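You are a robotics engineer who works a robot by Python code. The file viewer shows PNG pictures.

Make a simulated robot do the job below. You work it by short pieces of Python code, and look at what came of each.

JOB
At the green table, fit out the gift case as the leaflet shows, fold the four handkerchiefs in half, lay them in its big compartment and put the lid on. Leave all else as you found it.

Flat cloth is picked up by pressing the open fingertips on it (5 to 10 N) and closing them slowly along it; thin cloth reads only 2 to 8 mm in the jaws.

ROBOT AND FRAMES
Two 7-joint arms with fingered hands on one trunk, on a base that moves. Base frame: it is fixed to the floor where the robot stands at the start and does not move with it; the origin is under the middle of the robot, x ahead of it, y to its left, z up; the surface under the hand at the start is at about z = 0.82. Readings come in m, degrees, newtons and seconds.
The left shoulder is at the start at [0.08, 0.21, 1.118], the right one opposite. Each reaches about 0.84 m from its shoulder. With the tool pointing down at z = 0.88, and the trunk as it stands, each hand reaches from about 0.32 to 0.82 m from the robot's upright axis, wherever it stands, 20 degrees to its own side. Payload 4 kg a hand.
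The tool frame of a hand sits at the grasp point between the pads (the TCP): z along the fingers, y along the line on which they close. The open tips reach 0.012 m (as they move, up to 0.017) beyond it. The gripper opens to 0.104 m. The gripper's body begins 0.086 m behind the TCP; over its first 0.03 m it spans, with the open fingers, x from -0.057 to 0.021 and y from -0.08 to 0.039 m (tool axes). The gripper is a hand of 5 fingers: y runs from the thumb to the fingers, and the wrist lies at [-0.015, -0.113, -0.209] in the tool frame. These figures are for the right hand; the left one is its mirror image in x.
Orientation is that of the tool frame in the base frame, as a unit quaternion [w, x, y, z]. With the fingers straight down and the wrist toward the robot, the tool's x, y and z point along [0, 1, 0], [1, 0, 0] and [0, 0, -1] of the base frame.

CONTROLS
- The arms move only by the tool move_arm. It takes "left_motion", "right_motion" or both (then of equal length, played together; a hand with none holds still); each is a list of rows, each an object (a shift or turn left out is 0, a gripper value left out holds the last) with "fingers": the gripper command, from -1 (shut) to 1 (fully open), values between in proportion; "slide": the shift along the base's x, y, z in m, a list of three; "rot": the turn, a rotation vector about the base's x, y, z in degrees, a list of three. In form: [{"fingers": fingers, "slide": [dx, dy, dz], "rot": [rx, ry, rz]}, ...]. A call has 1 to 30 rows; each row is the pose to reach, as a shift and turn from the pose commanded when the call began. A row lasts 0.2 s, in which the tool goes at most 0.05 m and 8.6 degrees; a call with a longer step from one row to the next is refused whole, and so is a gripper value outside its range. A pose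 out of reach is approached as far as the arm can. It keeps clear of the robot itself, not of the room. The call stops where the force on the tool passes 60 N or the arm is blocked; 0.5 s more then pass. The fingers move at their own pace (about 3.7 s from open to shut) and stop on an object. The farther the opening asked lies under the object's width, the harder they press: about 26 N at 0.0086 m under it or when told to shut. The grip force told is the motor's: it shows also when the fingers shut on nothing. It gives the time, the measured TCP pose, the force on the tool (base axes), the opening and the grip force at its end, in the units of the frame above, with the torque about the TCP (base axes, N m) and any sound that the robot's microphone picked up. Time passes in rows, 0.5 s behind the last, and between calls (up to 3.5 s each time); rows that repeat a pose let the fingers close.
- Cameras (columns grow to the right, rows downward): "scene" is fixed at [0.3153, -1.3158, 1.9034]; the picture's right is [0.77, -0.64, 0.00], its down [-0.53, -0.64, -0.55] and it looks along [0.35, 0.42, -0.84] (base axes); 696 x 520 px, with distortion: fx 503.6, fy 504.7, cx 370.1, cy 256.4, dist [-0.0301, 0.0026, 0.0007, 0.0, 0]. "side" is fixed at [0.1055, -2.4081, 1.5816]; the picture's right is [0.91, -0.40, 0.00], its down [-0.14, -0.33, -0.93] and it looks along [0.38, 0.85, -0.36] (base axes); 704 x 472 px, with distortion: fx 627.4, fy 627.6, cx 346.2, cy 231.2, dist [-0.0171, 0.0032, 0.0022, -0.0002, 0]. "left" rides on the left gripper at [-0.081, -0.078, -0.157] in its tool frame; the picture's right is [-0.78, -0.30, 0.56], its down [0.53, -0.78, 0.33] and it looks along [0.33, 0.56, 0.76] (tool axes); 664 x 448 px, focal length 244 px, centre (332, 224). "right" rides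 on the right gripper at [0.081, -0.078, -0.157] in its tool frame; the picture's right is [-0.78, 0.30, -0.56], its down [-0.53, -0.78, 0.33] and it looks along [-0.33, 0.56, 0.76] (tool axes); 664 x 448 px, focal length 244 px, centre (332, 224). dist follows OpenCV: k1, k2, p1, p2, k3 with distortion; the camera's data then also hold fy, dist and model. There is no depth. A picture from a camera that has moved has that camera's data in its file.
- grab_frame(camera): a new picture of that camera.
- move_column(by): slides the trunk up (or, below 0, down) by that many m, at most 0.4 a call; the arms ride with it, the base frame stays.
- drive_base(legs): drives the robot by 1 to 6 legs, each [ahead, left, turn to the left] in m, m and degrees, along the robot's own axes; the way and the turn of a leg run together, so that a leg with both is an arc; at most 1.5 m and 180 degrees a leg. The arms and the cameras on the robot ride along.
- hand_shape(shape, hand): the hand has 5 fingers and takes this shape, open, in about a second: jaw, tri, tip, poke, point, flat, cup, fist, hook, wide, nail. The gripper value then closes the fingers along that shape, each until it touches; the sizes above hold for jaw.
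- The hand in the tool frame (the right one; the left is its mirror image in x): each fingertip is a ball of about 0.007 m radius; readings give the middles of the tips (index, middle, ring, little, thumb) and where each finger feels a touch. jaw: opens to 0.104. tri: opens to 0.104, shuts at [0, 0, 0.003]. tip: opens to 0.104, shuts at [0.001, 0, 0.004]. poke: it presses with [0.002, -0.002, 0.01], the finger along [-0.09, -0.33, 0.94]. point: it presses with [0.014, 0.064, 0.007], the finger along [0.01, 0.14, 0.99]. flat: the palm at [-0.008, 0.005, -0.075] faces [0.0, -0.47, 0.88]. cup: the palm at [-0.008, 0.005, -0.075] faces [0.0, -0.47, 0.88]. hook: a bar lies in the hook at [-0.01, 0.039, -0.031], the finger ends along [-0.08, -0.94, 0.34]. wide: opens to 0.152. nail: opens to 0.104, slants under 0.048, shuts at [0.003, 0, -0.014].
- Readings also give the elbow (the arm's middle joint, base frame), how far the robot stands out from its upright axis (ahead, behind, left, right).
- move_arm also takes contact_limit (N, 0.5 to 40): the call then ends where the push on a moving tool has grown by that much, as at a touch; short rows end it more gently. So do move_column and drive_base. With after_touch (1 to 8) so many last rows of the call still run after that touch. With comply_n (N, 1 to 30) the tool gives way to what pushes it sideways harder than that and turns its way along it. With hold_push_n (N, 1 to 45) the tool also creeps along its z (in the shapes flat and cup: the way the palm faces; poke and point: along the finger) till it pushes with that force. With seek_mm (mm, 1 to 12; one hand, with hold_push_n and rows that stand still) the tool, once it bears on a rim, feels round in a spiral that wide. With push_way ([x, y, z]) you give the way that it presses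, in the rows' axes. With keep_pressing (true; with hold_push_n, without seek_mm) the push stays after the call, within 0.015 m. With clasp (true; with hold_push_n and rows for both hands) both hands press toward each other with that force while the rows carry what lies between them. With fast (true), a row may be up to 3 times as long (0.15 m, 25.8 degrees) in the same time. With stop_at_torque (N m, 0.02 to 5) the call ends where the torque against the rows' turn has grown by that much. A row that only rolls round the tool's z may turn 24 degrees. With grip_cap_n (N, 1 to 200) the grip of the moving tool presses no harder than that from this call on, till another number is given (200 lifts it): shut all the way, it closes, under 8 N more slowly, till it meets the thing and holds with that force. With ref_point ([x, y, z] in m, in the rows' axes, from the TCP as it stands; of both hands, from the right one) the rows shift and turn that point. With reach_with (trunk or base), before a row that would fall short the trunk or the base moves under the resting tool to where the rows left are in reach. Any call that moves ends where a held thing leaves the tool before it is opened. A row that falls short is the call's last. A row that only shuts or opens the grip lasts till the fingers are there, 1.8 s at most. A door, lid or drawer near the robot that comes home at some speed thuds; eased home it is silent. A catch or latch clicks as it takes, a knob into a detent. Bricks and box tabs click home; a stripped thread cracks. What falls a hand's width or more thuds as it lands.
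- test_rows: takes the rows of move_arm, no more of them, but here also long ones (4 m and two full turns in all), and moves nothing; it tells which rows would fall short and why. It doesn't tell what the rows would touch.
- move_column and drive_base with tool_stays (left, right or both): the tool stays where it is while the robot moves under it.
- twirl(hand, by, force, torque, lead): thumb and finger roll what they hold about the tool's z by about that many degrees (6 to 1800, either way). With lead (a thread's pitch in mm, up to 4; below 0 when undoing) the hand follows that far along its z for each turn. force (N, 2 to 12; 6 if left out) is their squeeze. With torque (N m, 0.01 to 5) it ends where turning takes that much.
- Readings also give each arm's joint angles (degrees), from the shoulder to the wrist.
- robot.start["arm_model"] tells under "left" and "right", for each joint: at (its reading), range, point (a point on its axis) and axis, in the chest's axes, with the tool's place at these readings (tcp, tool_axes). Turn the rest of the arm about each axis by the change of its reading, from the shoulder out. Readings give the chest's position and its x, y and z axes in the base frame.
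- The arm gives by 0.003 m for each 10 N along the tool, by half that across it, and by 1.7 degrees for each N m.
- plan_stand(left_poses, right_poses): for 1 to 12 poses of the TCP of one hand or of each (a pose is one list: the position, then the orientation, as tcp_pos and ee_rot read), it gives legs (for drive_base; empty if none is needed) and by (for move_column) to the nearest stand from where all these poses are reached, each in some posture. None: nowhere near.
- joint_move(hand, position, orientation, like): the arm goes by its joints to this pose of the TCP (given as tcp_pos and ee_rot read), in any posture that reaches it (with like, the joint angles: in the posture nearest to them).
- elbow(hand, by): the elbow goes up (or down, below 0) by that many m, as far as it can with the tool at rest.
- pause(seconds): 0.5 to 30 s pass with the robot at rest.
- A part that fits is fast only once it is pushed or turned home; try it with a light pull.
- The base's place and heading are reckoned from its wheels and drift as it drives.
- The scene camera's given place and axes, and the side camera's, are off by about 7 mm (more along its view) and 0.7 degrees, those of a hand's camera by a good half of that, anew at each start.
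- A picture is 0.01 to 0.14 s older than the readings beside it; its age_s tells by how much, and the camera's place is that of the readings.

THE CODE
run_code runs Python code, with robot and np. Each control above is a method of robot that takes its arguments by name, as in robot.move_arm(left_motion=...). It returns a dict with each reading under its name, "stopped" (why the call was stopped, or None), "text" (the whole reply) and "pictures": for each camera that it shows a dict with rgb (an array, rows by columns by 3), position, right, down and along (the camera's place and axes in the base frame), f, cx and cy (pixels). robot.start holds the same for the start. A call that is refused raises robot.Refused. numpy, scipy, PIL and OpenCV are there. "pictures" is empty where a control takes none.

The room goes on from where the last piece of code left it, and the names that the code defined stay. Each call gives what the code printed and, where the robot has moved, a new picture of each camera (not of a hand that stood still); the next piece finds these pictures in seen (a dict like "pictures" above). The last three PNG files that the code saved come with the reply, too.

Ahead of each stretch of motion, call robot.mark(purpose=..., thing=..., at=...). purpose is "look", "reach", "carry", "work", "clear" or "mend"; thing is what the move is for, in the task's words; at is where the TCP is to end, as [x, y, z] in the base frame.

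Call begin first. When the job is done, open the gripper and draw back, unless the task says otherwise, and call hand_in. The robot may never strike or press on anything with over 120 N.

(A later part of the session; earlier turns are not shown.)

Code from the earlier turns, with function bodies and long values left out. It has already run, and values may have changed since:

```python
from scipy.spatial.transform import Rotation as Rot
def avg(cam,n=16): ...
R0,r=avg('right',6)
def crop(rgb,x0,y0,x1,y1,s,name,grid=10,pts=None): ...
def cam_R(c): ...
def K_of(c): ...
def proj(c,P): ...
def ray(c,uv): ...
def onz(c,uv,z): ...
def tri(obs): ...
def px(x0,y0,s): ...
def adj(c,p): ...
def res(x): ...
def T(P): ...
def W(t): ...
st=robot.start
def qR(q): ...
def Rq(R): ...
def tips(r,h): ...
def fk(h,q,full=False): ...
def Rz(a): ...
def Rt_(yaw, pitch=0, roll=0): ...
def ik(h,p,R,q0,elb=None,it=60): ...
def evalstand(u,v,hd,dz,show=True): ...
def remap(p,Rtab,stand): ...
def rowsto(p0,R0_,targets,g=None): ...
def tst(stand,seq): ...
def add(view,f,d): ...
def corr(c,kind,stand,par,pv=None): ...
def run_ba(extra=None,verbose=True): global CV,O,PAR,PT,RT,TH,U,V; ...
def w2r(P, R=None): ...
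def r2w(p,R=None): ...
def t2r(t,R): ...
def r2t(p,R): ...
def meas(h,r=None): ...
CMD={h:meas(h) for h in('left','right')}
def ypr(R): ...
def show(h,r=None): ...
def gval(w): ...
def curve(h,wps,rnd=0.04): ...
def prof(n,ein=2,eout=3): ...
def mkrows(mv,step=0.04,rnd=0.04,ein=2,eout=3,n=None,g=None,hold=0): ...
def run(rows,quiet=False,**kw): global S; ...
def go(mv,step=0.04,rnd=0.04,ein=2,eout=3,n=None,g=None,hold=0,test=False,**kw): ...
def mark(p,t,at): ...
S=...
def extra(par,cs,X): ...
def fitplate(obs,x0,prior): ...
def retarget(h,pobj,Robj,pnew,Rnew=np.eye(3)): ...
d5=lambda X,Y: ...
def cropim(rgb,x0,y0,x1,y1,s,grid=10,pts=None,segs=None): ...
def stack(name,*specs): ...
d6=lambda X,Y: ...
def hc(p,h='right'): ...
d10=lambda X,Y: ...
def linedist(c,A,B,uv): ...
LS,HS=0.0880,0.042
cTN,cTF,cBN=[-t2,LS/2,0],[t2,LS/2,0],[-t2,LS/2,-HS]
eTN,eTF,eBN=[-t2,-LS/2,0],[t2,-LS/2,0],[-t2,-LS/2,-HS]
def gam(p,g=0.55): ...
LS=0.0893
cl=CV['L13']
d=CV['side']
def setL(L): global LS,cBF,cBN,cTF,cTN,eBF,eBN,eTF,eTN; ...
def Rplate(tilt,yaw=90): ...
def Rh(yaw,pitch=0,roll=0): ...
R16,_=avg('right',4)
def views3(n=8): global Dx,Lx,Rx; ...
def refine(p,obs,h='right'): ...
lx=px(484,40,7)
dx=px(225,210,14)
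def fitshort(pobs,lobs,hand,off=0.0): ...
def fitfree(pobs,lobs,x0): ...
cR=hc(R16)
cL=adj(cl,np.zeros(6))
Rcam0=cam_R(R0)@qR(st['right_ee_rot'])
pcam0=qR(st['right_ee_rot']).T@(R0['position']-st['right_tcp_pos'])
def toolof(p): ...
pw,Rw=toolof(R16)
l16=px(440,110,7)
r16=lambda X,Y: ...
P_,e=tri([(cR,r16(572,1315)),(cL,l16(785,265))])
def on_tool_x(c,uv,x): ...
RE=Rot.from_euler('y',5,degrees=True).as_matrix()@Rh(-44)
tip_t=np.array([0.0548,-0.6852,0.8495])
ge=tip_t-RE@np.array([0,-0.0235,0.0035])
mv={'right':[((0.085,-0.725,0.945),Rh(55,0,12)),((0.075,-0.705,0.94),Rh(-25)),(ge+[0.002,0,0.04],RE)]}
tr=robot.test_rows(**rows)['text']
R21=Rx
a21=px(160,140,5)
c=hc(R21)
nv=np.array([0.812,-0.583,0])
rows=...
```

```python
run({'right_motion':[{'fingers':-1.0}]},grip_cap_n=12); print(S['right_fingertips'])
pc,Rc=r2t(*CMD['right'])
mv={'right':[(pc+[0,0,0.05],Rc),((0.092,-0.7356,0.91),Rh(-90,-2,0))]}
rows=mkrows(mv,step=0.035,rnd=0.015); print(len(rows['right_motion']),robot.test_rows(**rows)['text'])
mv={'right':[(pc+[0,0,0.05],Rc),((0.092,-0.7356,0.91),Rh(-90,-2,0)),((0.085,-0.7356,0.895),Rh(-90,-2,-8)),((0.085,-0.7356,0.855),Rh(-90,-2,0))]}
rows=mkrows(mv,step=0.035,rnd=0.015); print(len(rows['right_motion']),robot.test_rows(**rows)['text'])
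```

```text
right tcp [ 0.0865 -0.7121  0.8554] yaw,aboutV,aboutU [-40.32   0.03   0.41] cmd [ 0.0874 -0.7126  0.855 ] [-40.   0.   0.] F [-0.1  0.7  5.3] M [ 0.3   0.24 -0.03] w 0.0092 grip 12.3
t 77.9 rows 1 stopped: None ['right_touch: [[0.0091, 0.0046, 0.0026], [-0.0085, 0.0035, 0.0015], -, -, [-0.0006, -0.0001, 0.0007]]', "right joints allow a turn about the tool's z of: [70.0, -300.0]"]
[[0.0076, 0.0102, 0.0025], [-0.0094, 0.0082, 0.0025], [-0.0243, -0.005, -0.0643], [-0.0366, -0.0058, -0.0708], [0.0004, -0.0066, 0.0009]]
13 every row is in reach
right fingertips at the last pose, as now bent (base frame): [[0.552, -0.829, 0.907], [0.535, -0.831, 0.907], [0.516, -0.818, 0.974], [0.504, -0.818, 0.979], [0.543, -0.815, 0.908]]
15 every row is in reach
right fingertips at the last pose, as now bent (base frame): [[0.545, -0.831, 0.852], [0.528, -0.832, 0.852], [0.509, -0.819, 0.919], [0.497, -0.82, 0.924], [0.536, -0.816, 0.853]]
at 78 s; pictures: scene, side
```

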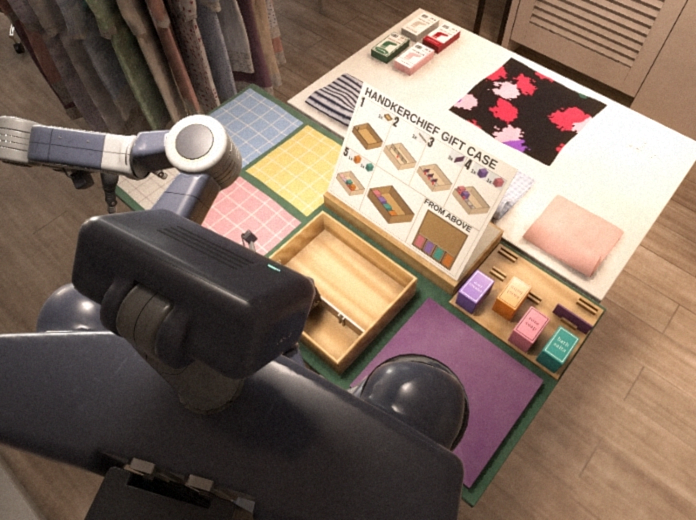

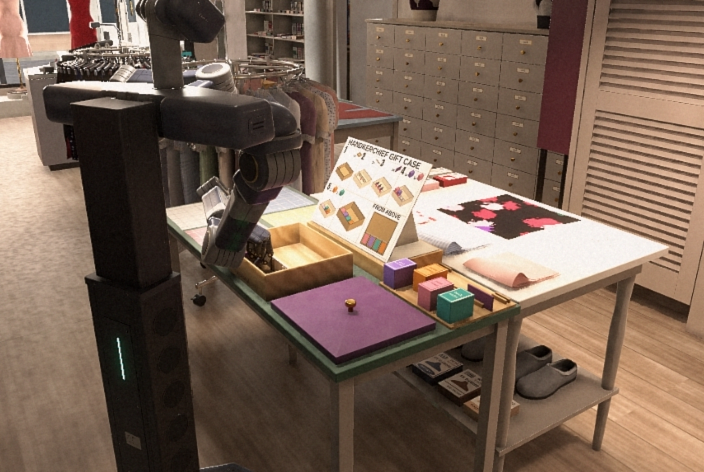

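```python
mv={'right':[(pc+[0,0,0.05],Rc),((0.088,-0.7340,0.906),Rh(-86,-2,0))]}
mark('carry','second short divider',(0.082,-0.7356,0.857))
go(mv,step=0.03,rnd=0.012); print(S['right_fingertips'],S['right_joint angles'],S['right_elbow'])
views3(8); crop(gam(Rx,.7),220,180,400,350,8,'a.png'); crop(gam(Dx,.7),225,210,305,280,14,'b.png'); crop(Lx,484,40,664,210,7,'c.png')
```

```text
right tcp [ 0.0873 -0.7348  0.9055] yaw,aboutV,aboutU [-85.98  -2.01   0.46] cmd [ 0.088 -0.734  0.906] [-86.  -2.   0.] F [-0.5  2.2  6.4] M [ 0.41  0.25 -0.03] w 0.0083 grip 12.2
t 81.5 rows 13 stopped: None ['right_touch: [[0.0093, 0.0052, 0.0023], [-0.0083, 0.0026, 0.0018], -, -, [0.0007, -0.0002, 0.0019]]', "right joints allow a turn about the tool's z of: [40.0, -230.0]"]
[[0.0076, 0.0102, 0.0025], [-0.0089, 0.0083, 0.0021], [-0.0243, -0.005, -0.0643], [-0.037, -0.0048, -0.0703], [0.0004, -0.0066, 0.0009]] [-73.6, 66.8, 76.6, 47.4, -90.4, -112.8, 136.4] [0.343, -0.969, 1.136]
at 82 s; pictures: scene, right, side, a.png, b.png, c.png
```

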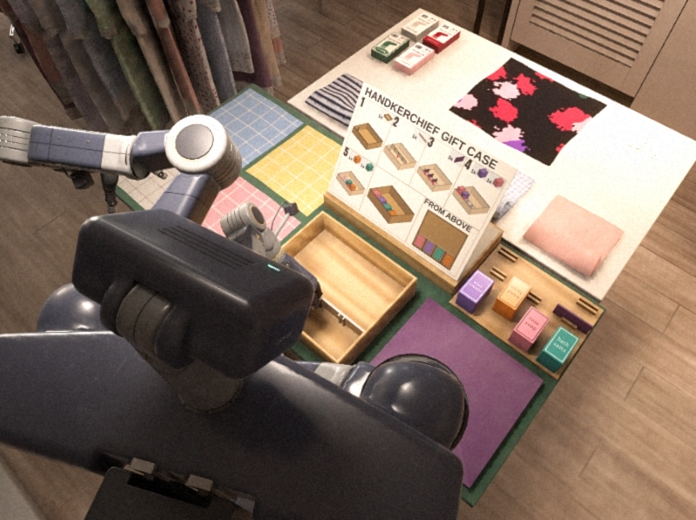

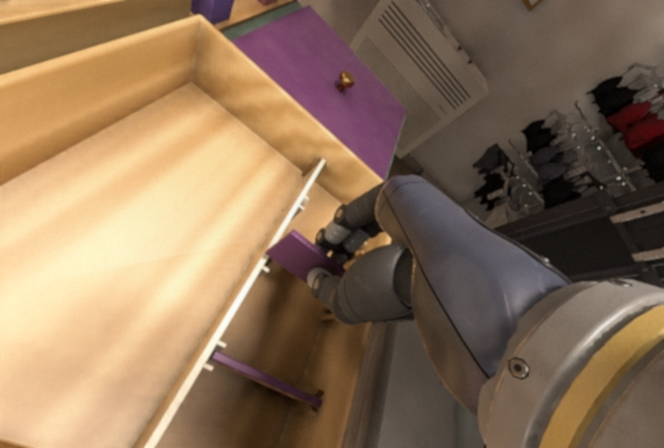

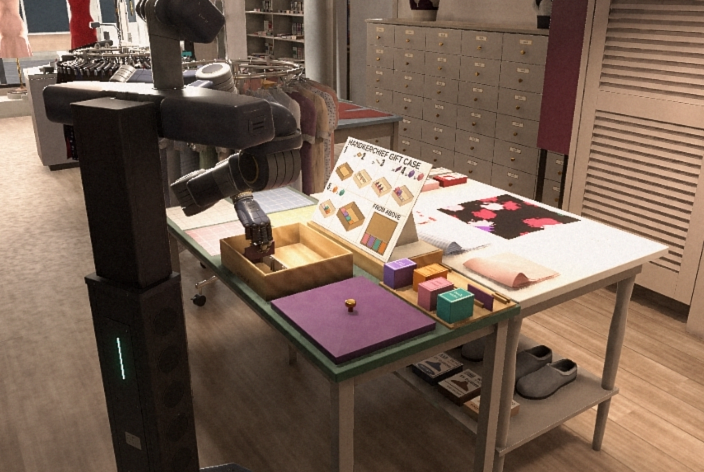

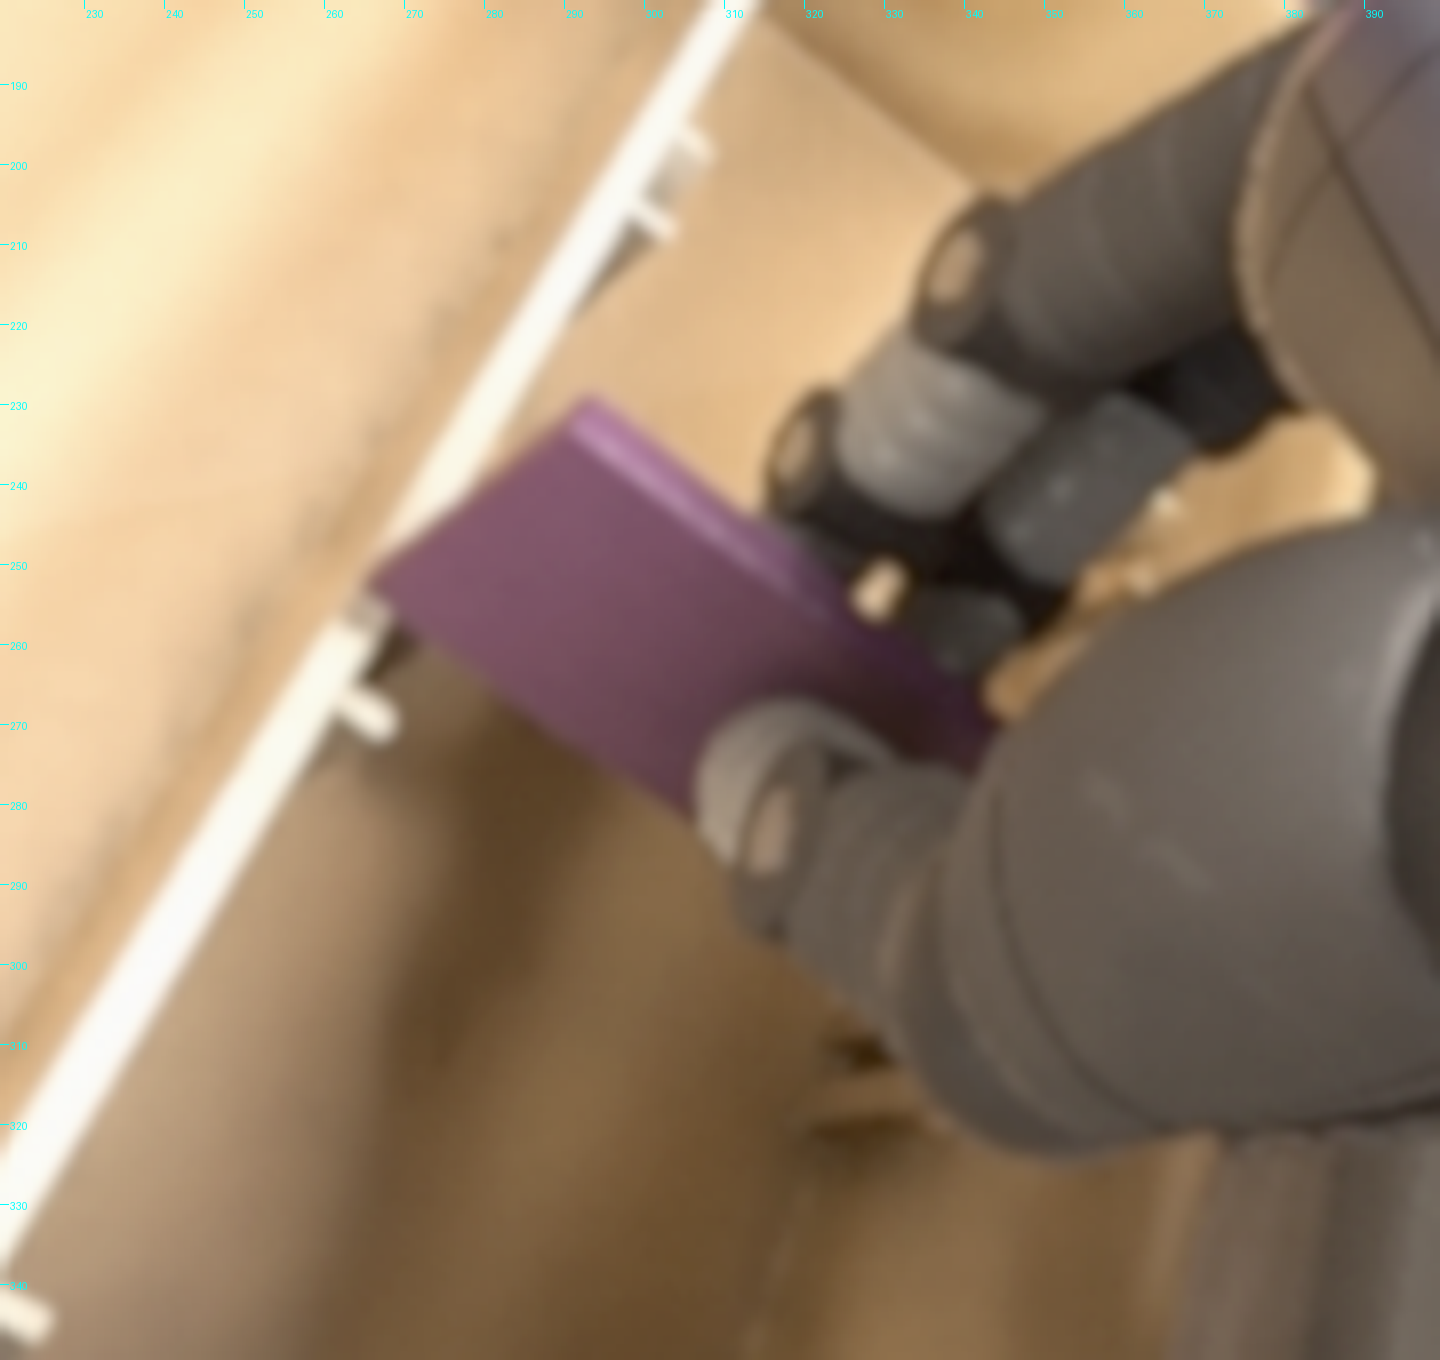

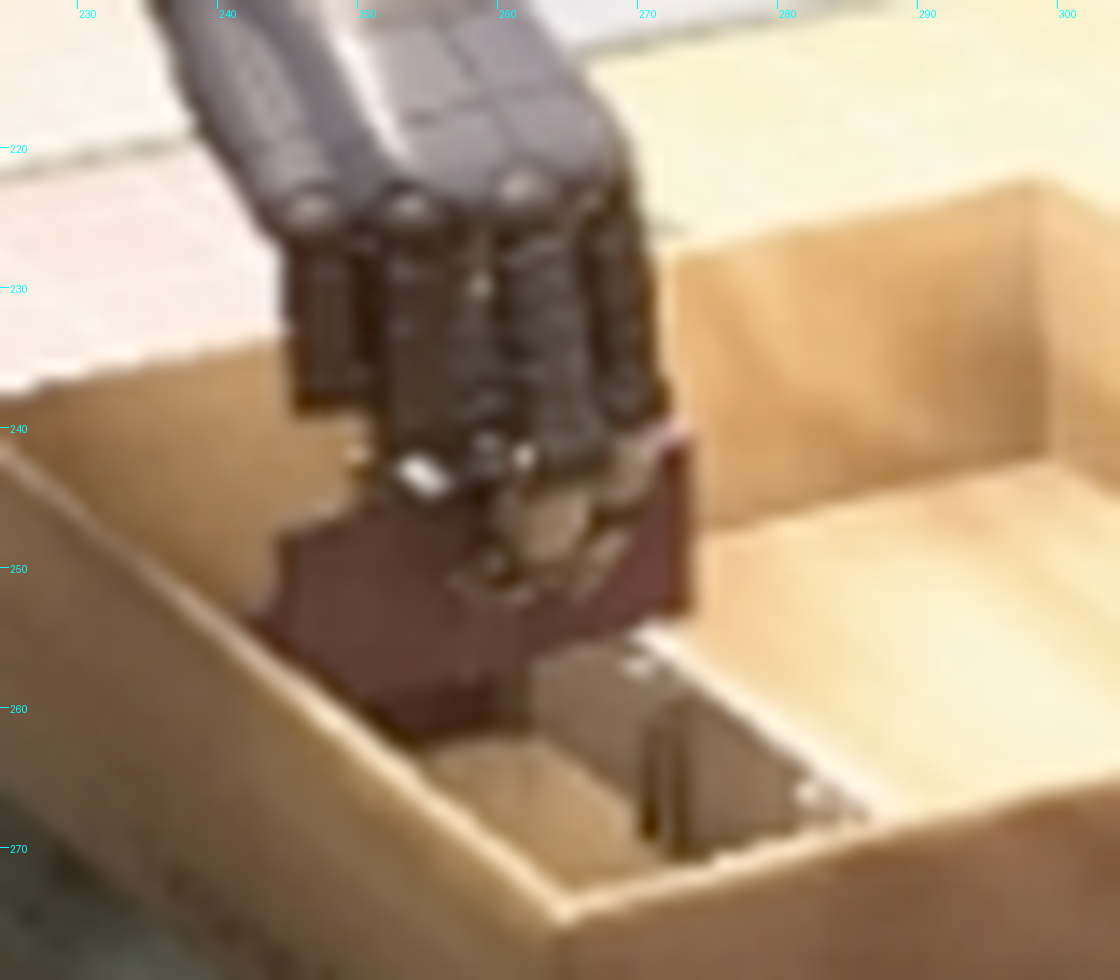

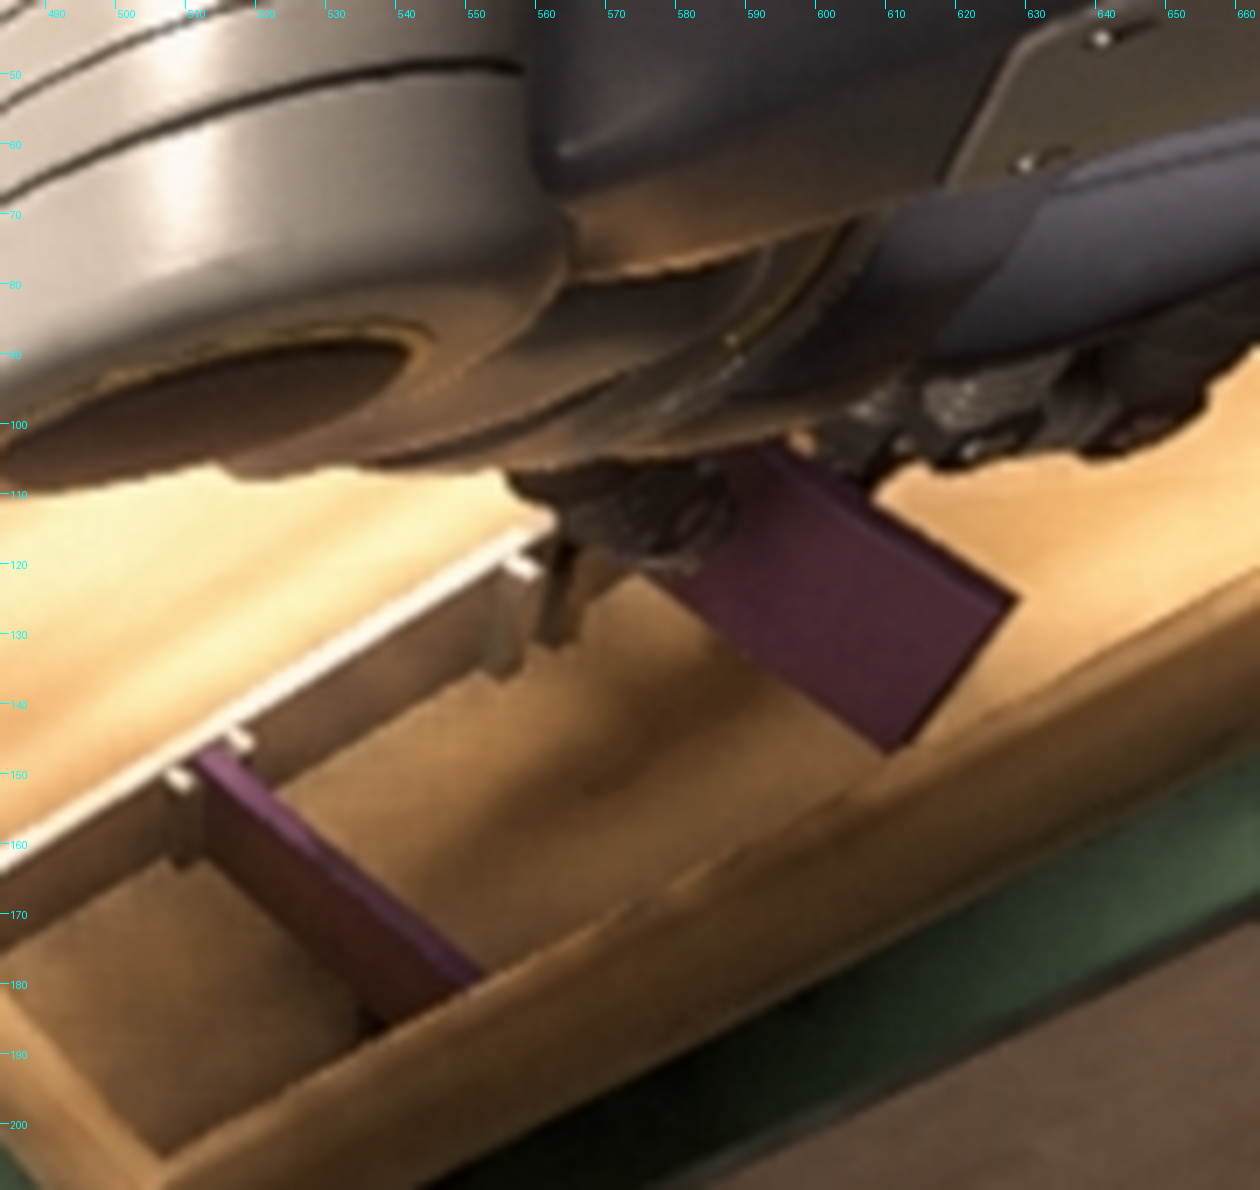

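```python
setL(0.0898); a22=px(220,180,8)
c=refine(Rx,[('lr3',a22(368,712)),('lr2',a22(25,1315)),('case_fr',(198.5,14.5))])
for n,p in {'lr3':(368,712),'lr2':(25,1315),'lr5':(652,220),'lr6':(695,140)}.items(): print(n,T(onz(c,a22(*p),0.8685)))
for p in [(335,700),(0,1265),(470,490),(760,5)]: print('long near edge',T(onz(c,a22(*p),0.8695)))
for p in [(300,680),(0,1165),(430,470),(712,0)]: print('long far edge',T(onz(c,a22(*p),0.8695)))
pobs=[(c,cTN,a22(568,426),.4),(c,cTF,a22(596,393),.5),(c,cBN,a22(362,588),.4),(d,cTF,dx(695,432),.6),(d,cBF,dx(695,612),.5),(d,eTF,dx(280,542),.6),(cl,eTF,lx(1022,597),.6),(cl,eTN,lx(1000,612),.8),(cl,eBN,lx(888,757),.6)]
lobs=[(c,cBN,eBN,a22(690,818),.4),(c,cTF,eTF,a22(745,510),.4),(c,cTF,eTF,a22(985,695),.4),(c,cTN,eTN,a22(790,590),.4),(d,cBF,eBF,dx(540,655),.4),(cl,cBN,eBN,lx(650,578),.6),(cl,cTF,eTF,lx(875,502),.6)]
po,Ro=fitfree(pobs,lobs,np.array([0.08,-0.735,0.92,-90,0,0])); show('right')
print('left cam rib',T(onz(cl,lx(520,567),0.8685)))
```

```text
refine [ 0.0009 -0.0004  0.0005] [-0.0634 -0.0625 -0.1284] [ 1.6 -1.9 -2.  -1.8  0.6 -1.4] [ 1.8 -0.5 -1.6 -0.1  0.1  0.2]
lr3 [ 0.1181 -0.7282  0.8685]
lr2 [ 0.1176 -0.6682  0.8685]
lr5 [ 0.1183 -0.802   0.8685]
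lr6 [ 0.1187 -0.8169  0.8685]
long near edge [ 0.1219 -0.727   0.8695]
long near edge [ 0.1217 -0.6705  0.8695]
long near edge [ 0.1209 -0.7554  0.8695]
long near edge [ 0.1206 -0.8428  0.8695]
long far edge [ 0.1259 -0.7268  0.8695]
long far edge [ 0.1261 -0.6769  0.8695]
long far edge [ 0.1258 -0.7547  0.8695]
long far edge [ 0.1265 -0.8377  0.8695]
fit [  0.0809  -0.7376   0.9203 -91.4093   3.2561   1.7749] 
 sd [0.0002 0.0003 0.0005 0.3587 0.3972 0.434 ] 
 res [ 1.   1.4 -0.2 -1.1 -0.1 -0.1  0.   0.2  1.4  1.   0.3 -0.7  0.5 -0.7 -1.9 -0.  -0.2 -0.3 -0.3  1.3  0.9 -2.   1.2 -0.8  0.9]
cTN [ 0.1258 -0.7362  0.9218]
cTF [ 0.1257 -0.7412  0.9216]
cBN [ 0.1272 -0.7339  0.8799]
cBF [ 0.127  -0.7389  0.8796]
eTN [ 0.0361 -0.7339  0.9191]
eTF [ 0.0359 -0.7389  0.9188]
eBN [ 0.0374 -0.7315  0.8771]
eBF [ 0.0373 -0.7365  0.8769]
right tcp [ 0.0873 -0.7348  0.9055] yaw,aboutV,aboutU [-85.98  -2.01   0.46] cmd [ 0.088 -0.734  0.906] [-86.  -2.   0.] F [-0.5  2.2  6.4] M [ 0.41  0.25 -0.03] w 0.0083 grip 12.2
left cam rib [ 0.1177 -0.7278  0.8685]
at 82 s; pictures: none, as the robot has not moved
```

```python
def by_corner(h,po,Ro,corner_local,target,Rnew):
    return retarget(h,po,Ro,np.array(target)-Rnew@corner_local,Rnew)
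FB=np.array([0,LS/2,-HS]); R9_=Rplate(-9,-89.8)
pA,RA=by_corner('right',po,Ro,FB,(0.1183,-0.7353,0.874),R9_); pB,RB=by_corner('right',po,Ro,FB,(0.1183,-0.7353,0.8605),R9_)
CM0=r2t(*CMD['right']); po0,Ro0=po.copy(),Ro.copy()
rows=mkrows({'right':[(pA,RA),(pB,RB)]},n=8,rnd=0.002,ein=0,eout=1); tr=robot.test_rows(**rows)['text']; print(tr)
if tr.startswith('every row'):
    mark('work','second short divider into its grooves',(0.082,-0.7356,0.856)); run(rows); print(S['right_fingertips'])
    views3(4); crop(gam(Rx,.7),220,180,400,350,8,'a.png'); crop(gam(Dx,.7),225,210,305,280,14,'b.png'); crop(Lx,484,40,664,210,7,'c.png')
```

```text
every row is in reach
right fingertips at the last pose, as now bent (base frame): [[0.545, -0.827, 0.889], [0.528, -0.829, 0.892], [0.52, -0.813, 0.961], [0.51, -0.815, 0.969], [0.534, -0.813, 0.891]]
right tcp [ 0.0844 -0.733   0.893 ] yaw,aboutV,aboutU [-83.77  -4.11 -10.76] cmd [ 0.0847 -0.7325  0.8935] [-83.49  -4.14 -11.06] F [2.1 0.8 8.1] M [0.76 0.13 0.14] w 0.0083 grip 12.1
t 83.4 rows 8 stopped: None ['right_touch: [[0.0092, 0.0053, 0.0029], [-0.0077, 0.0034, 0.0023], -, -, [0.0002, -0.0006, 0.0027]]', "right joints allow a turn about the tool's z of: [30.0, -220.0]"]
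[[0.0076, 0.0102, 0.0025], [-0.0075, 0.0076, 0.0026], [-0.0243, -0.005, -0.0643], [-0.037, -0.0048, -0.0703], [0.0011, -0.007, 0.0007]]
at 83 s; pictures: scene, right, side, a.png, b.png, c.png
```

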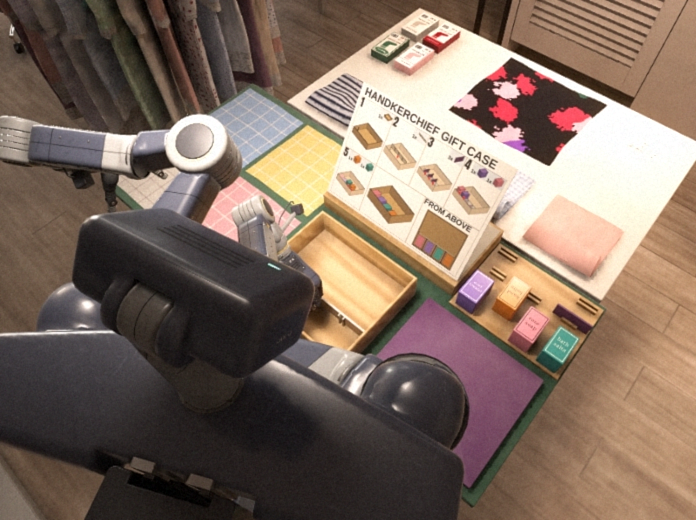

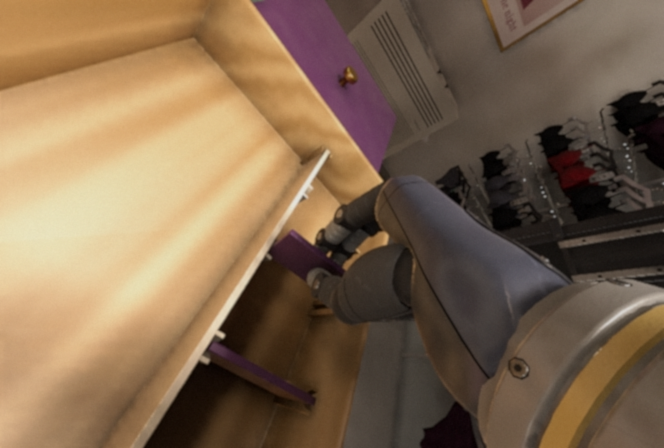

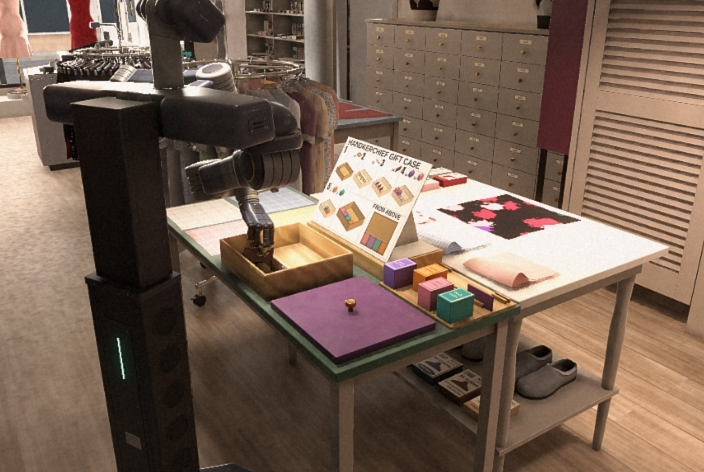

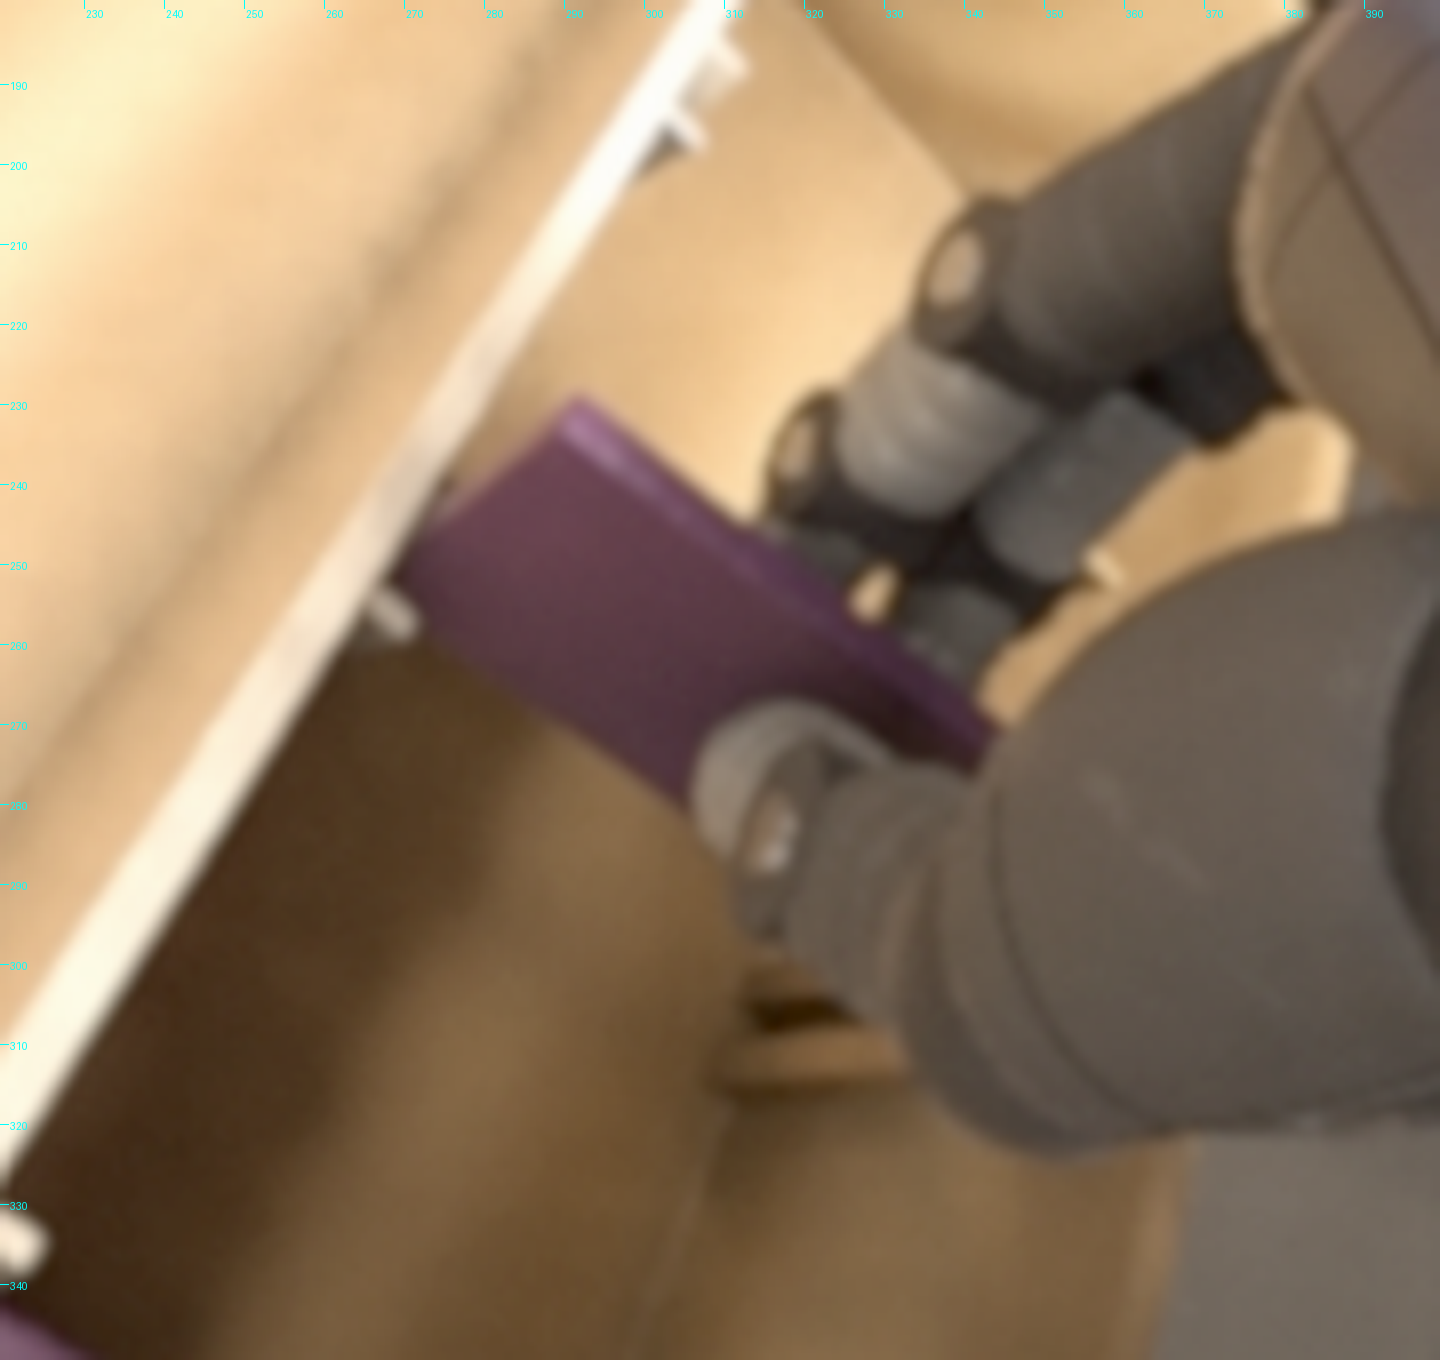

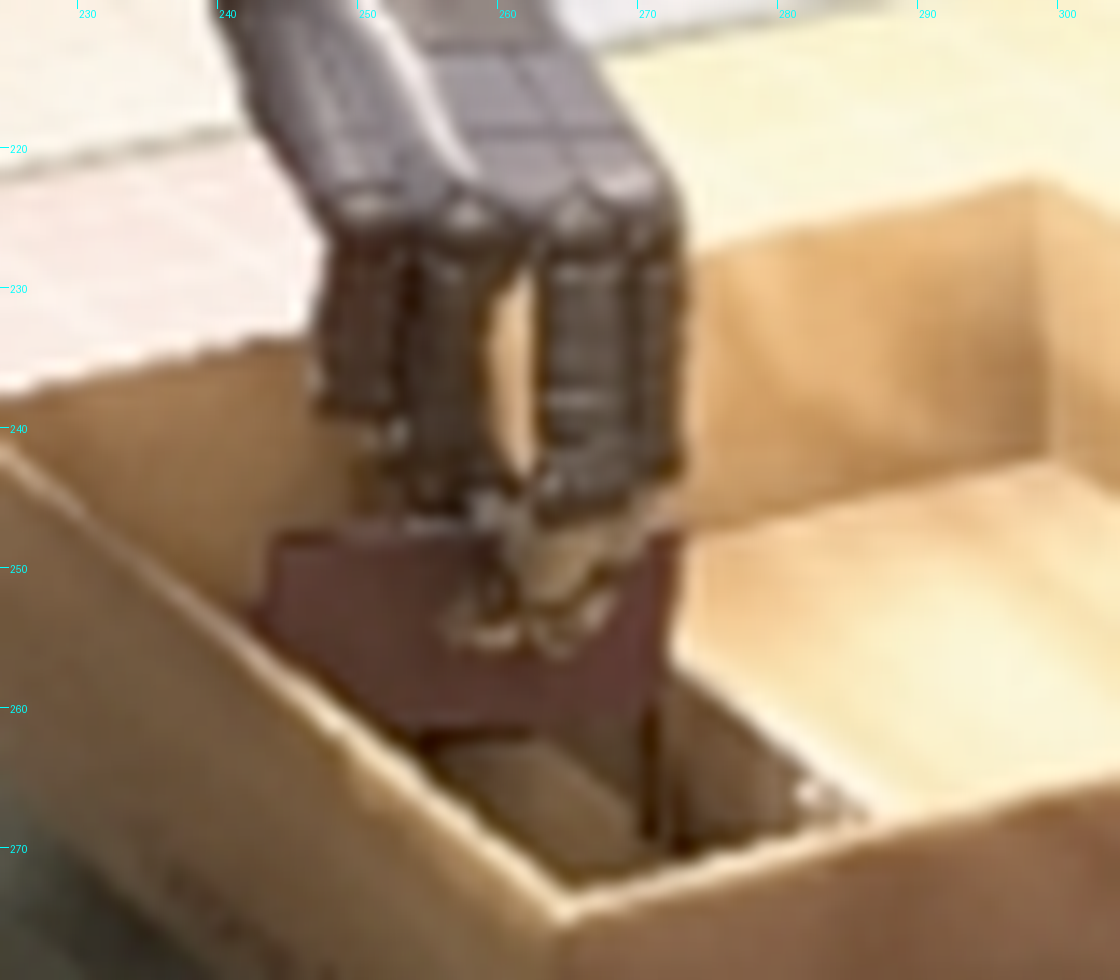

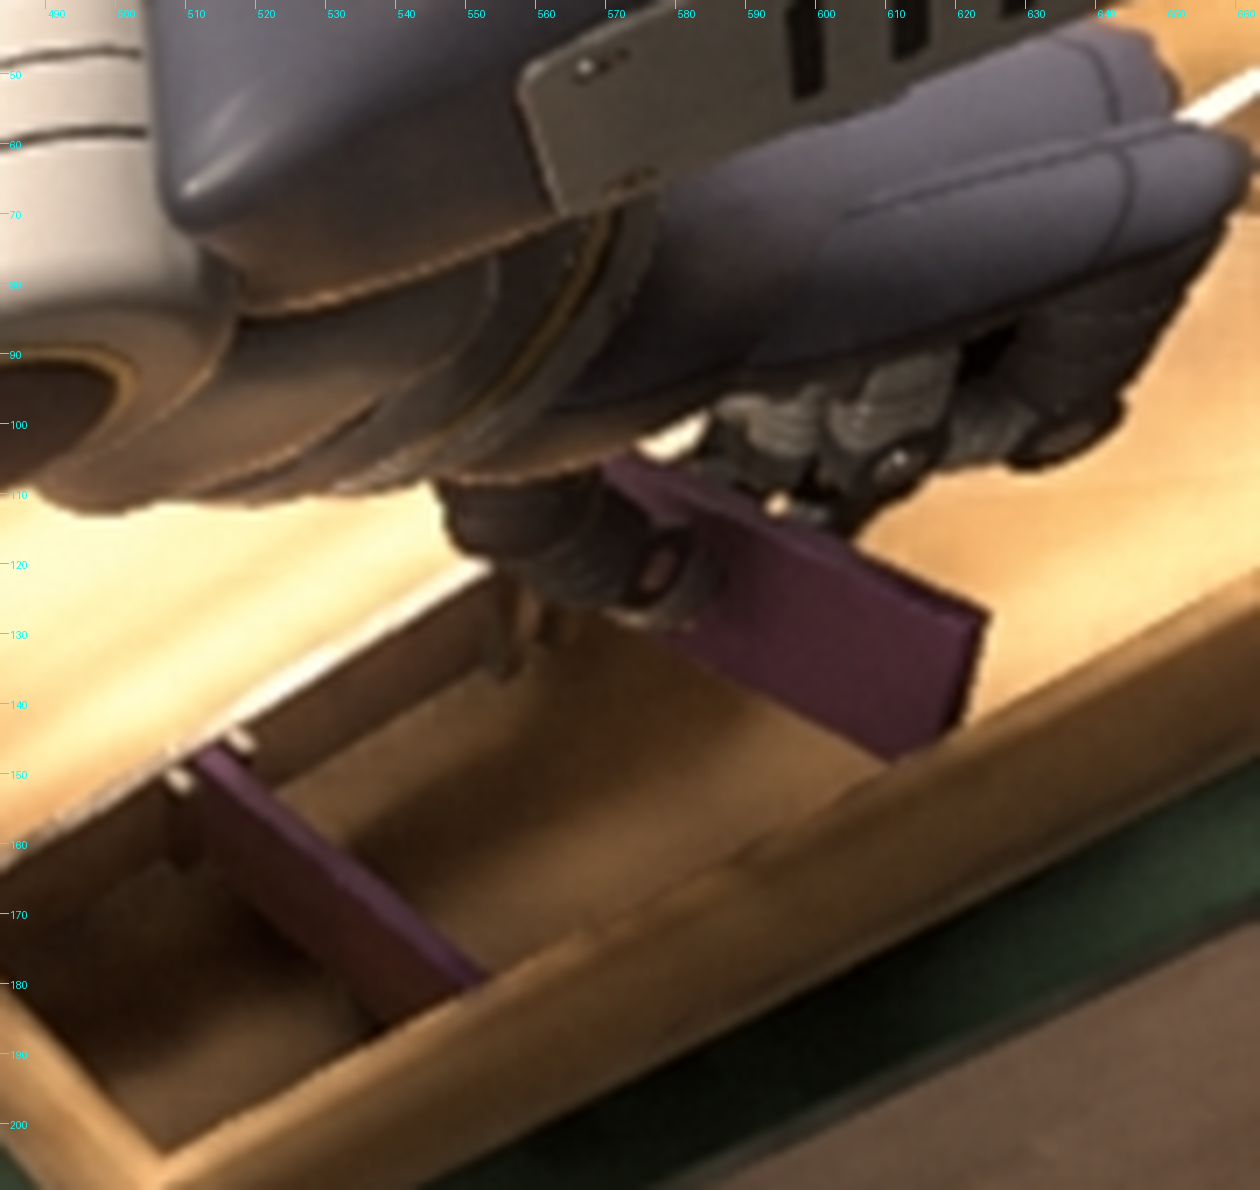

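```python
pobj=np.array([0.1183,-0.7353,0.8605])-R9_@FB
print(proj(cl,[W(pobj+R9_@m) for m in (eTF,eTN)]),lx(993,612),lx(972,628)); print(proj(d,[W(pobj+R9_@m) for m in (eTF,cTF)]),dx(272,535),dx(688,530))
zt_=(pobj+R9_@eTF)[2]; print(T(onz(cl,lx(993,612),zt_)),pobj+R9_@eTF)
R2_=Rplate(-1,-89.8)
pB,RB=by_corner('right',pobj,R9_,FB,(0.1197,-0.7353,0.856),R2_)
go({'right':[(pB,RB)]},n=7,ein=0,eout=1); print(S['right_fingertips'])
views3(4); crop(gam(Rx,.7),220,180,400,350,8,'a.png'); crop(gam(Dx,.7),225,210,305,280,14,'b.png'); crop(Lx,484,40,664,210,7,'c.png')
```

```text
[[627.9783 126.1422]
 [623.0723 128.8995]] (625.3571428571429, 126.92857142857143) (622.3571428571429, 129.21428571428572)
[[244.7237 248.6268]
 [273.6483 246.5177]] (243.92857142857142, 247.71428571428572) (273.64285714285717, 247.35714285714286)
[ 0.037 -0.736  0.916] [ 0.0362 -0.7381  0.916 ]
right tcp [ 0.0828 -0.7331  0.8841] yaw,aboutV,aboutU [-84.46  -4.85  -2.71] cmd [ 0.0819 -0.7325  0.884 ] [-84.12  -4.97  -3.08] F [4.9 1.2 7.7] M [ 0.6   0.11 -0.04] w 0.0084 grip 12.2
t 85.1 rows 7 stopped: None ['right_touch: [[0.0086, 0.0048, 0.0029], [-0.0073, 0.0035, 0.0018], -, -, [0.0004, -0.0007, 0.0024]]', "right joints allow a turn about the tool's z of: [30.0, -230.0]"]
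[[0.0076, 0.0102, 0.0025], [-0.0075, 0.0076, 0.0026], [-0.0243, -0.005, -0.0643], [-0.037, -0.0048, -0.0703], [0.0018, -0.0057, 0.001]]
at 85 s; pictures: scene, right, side, a.png, b.png, c.png
```

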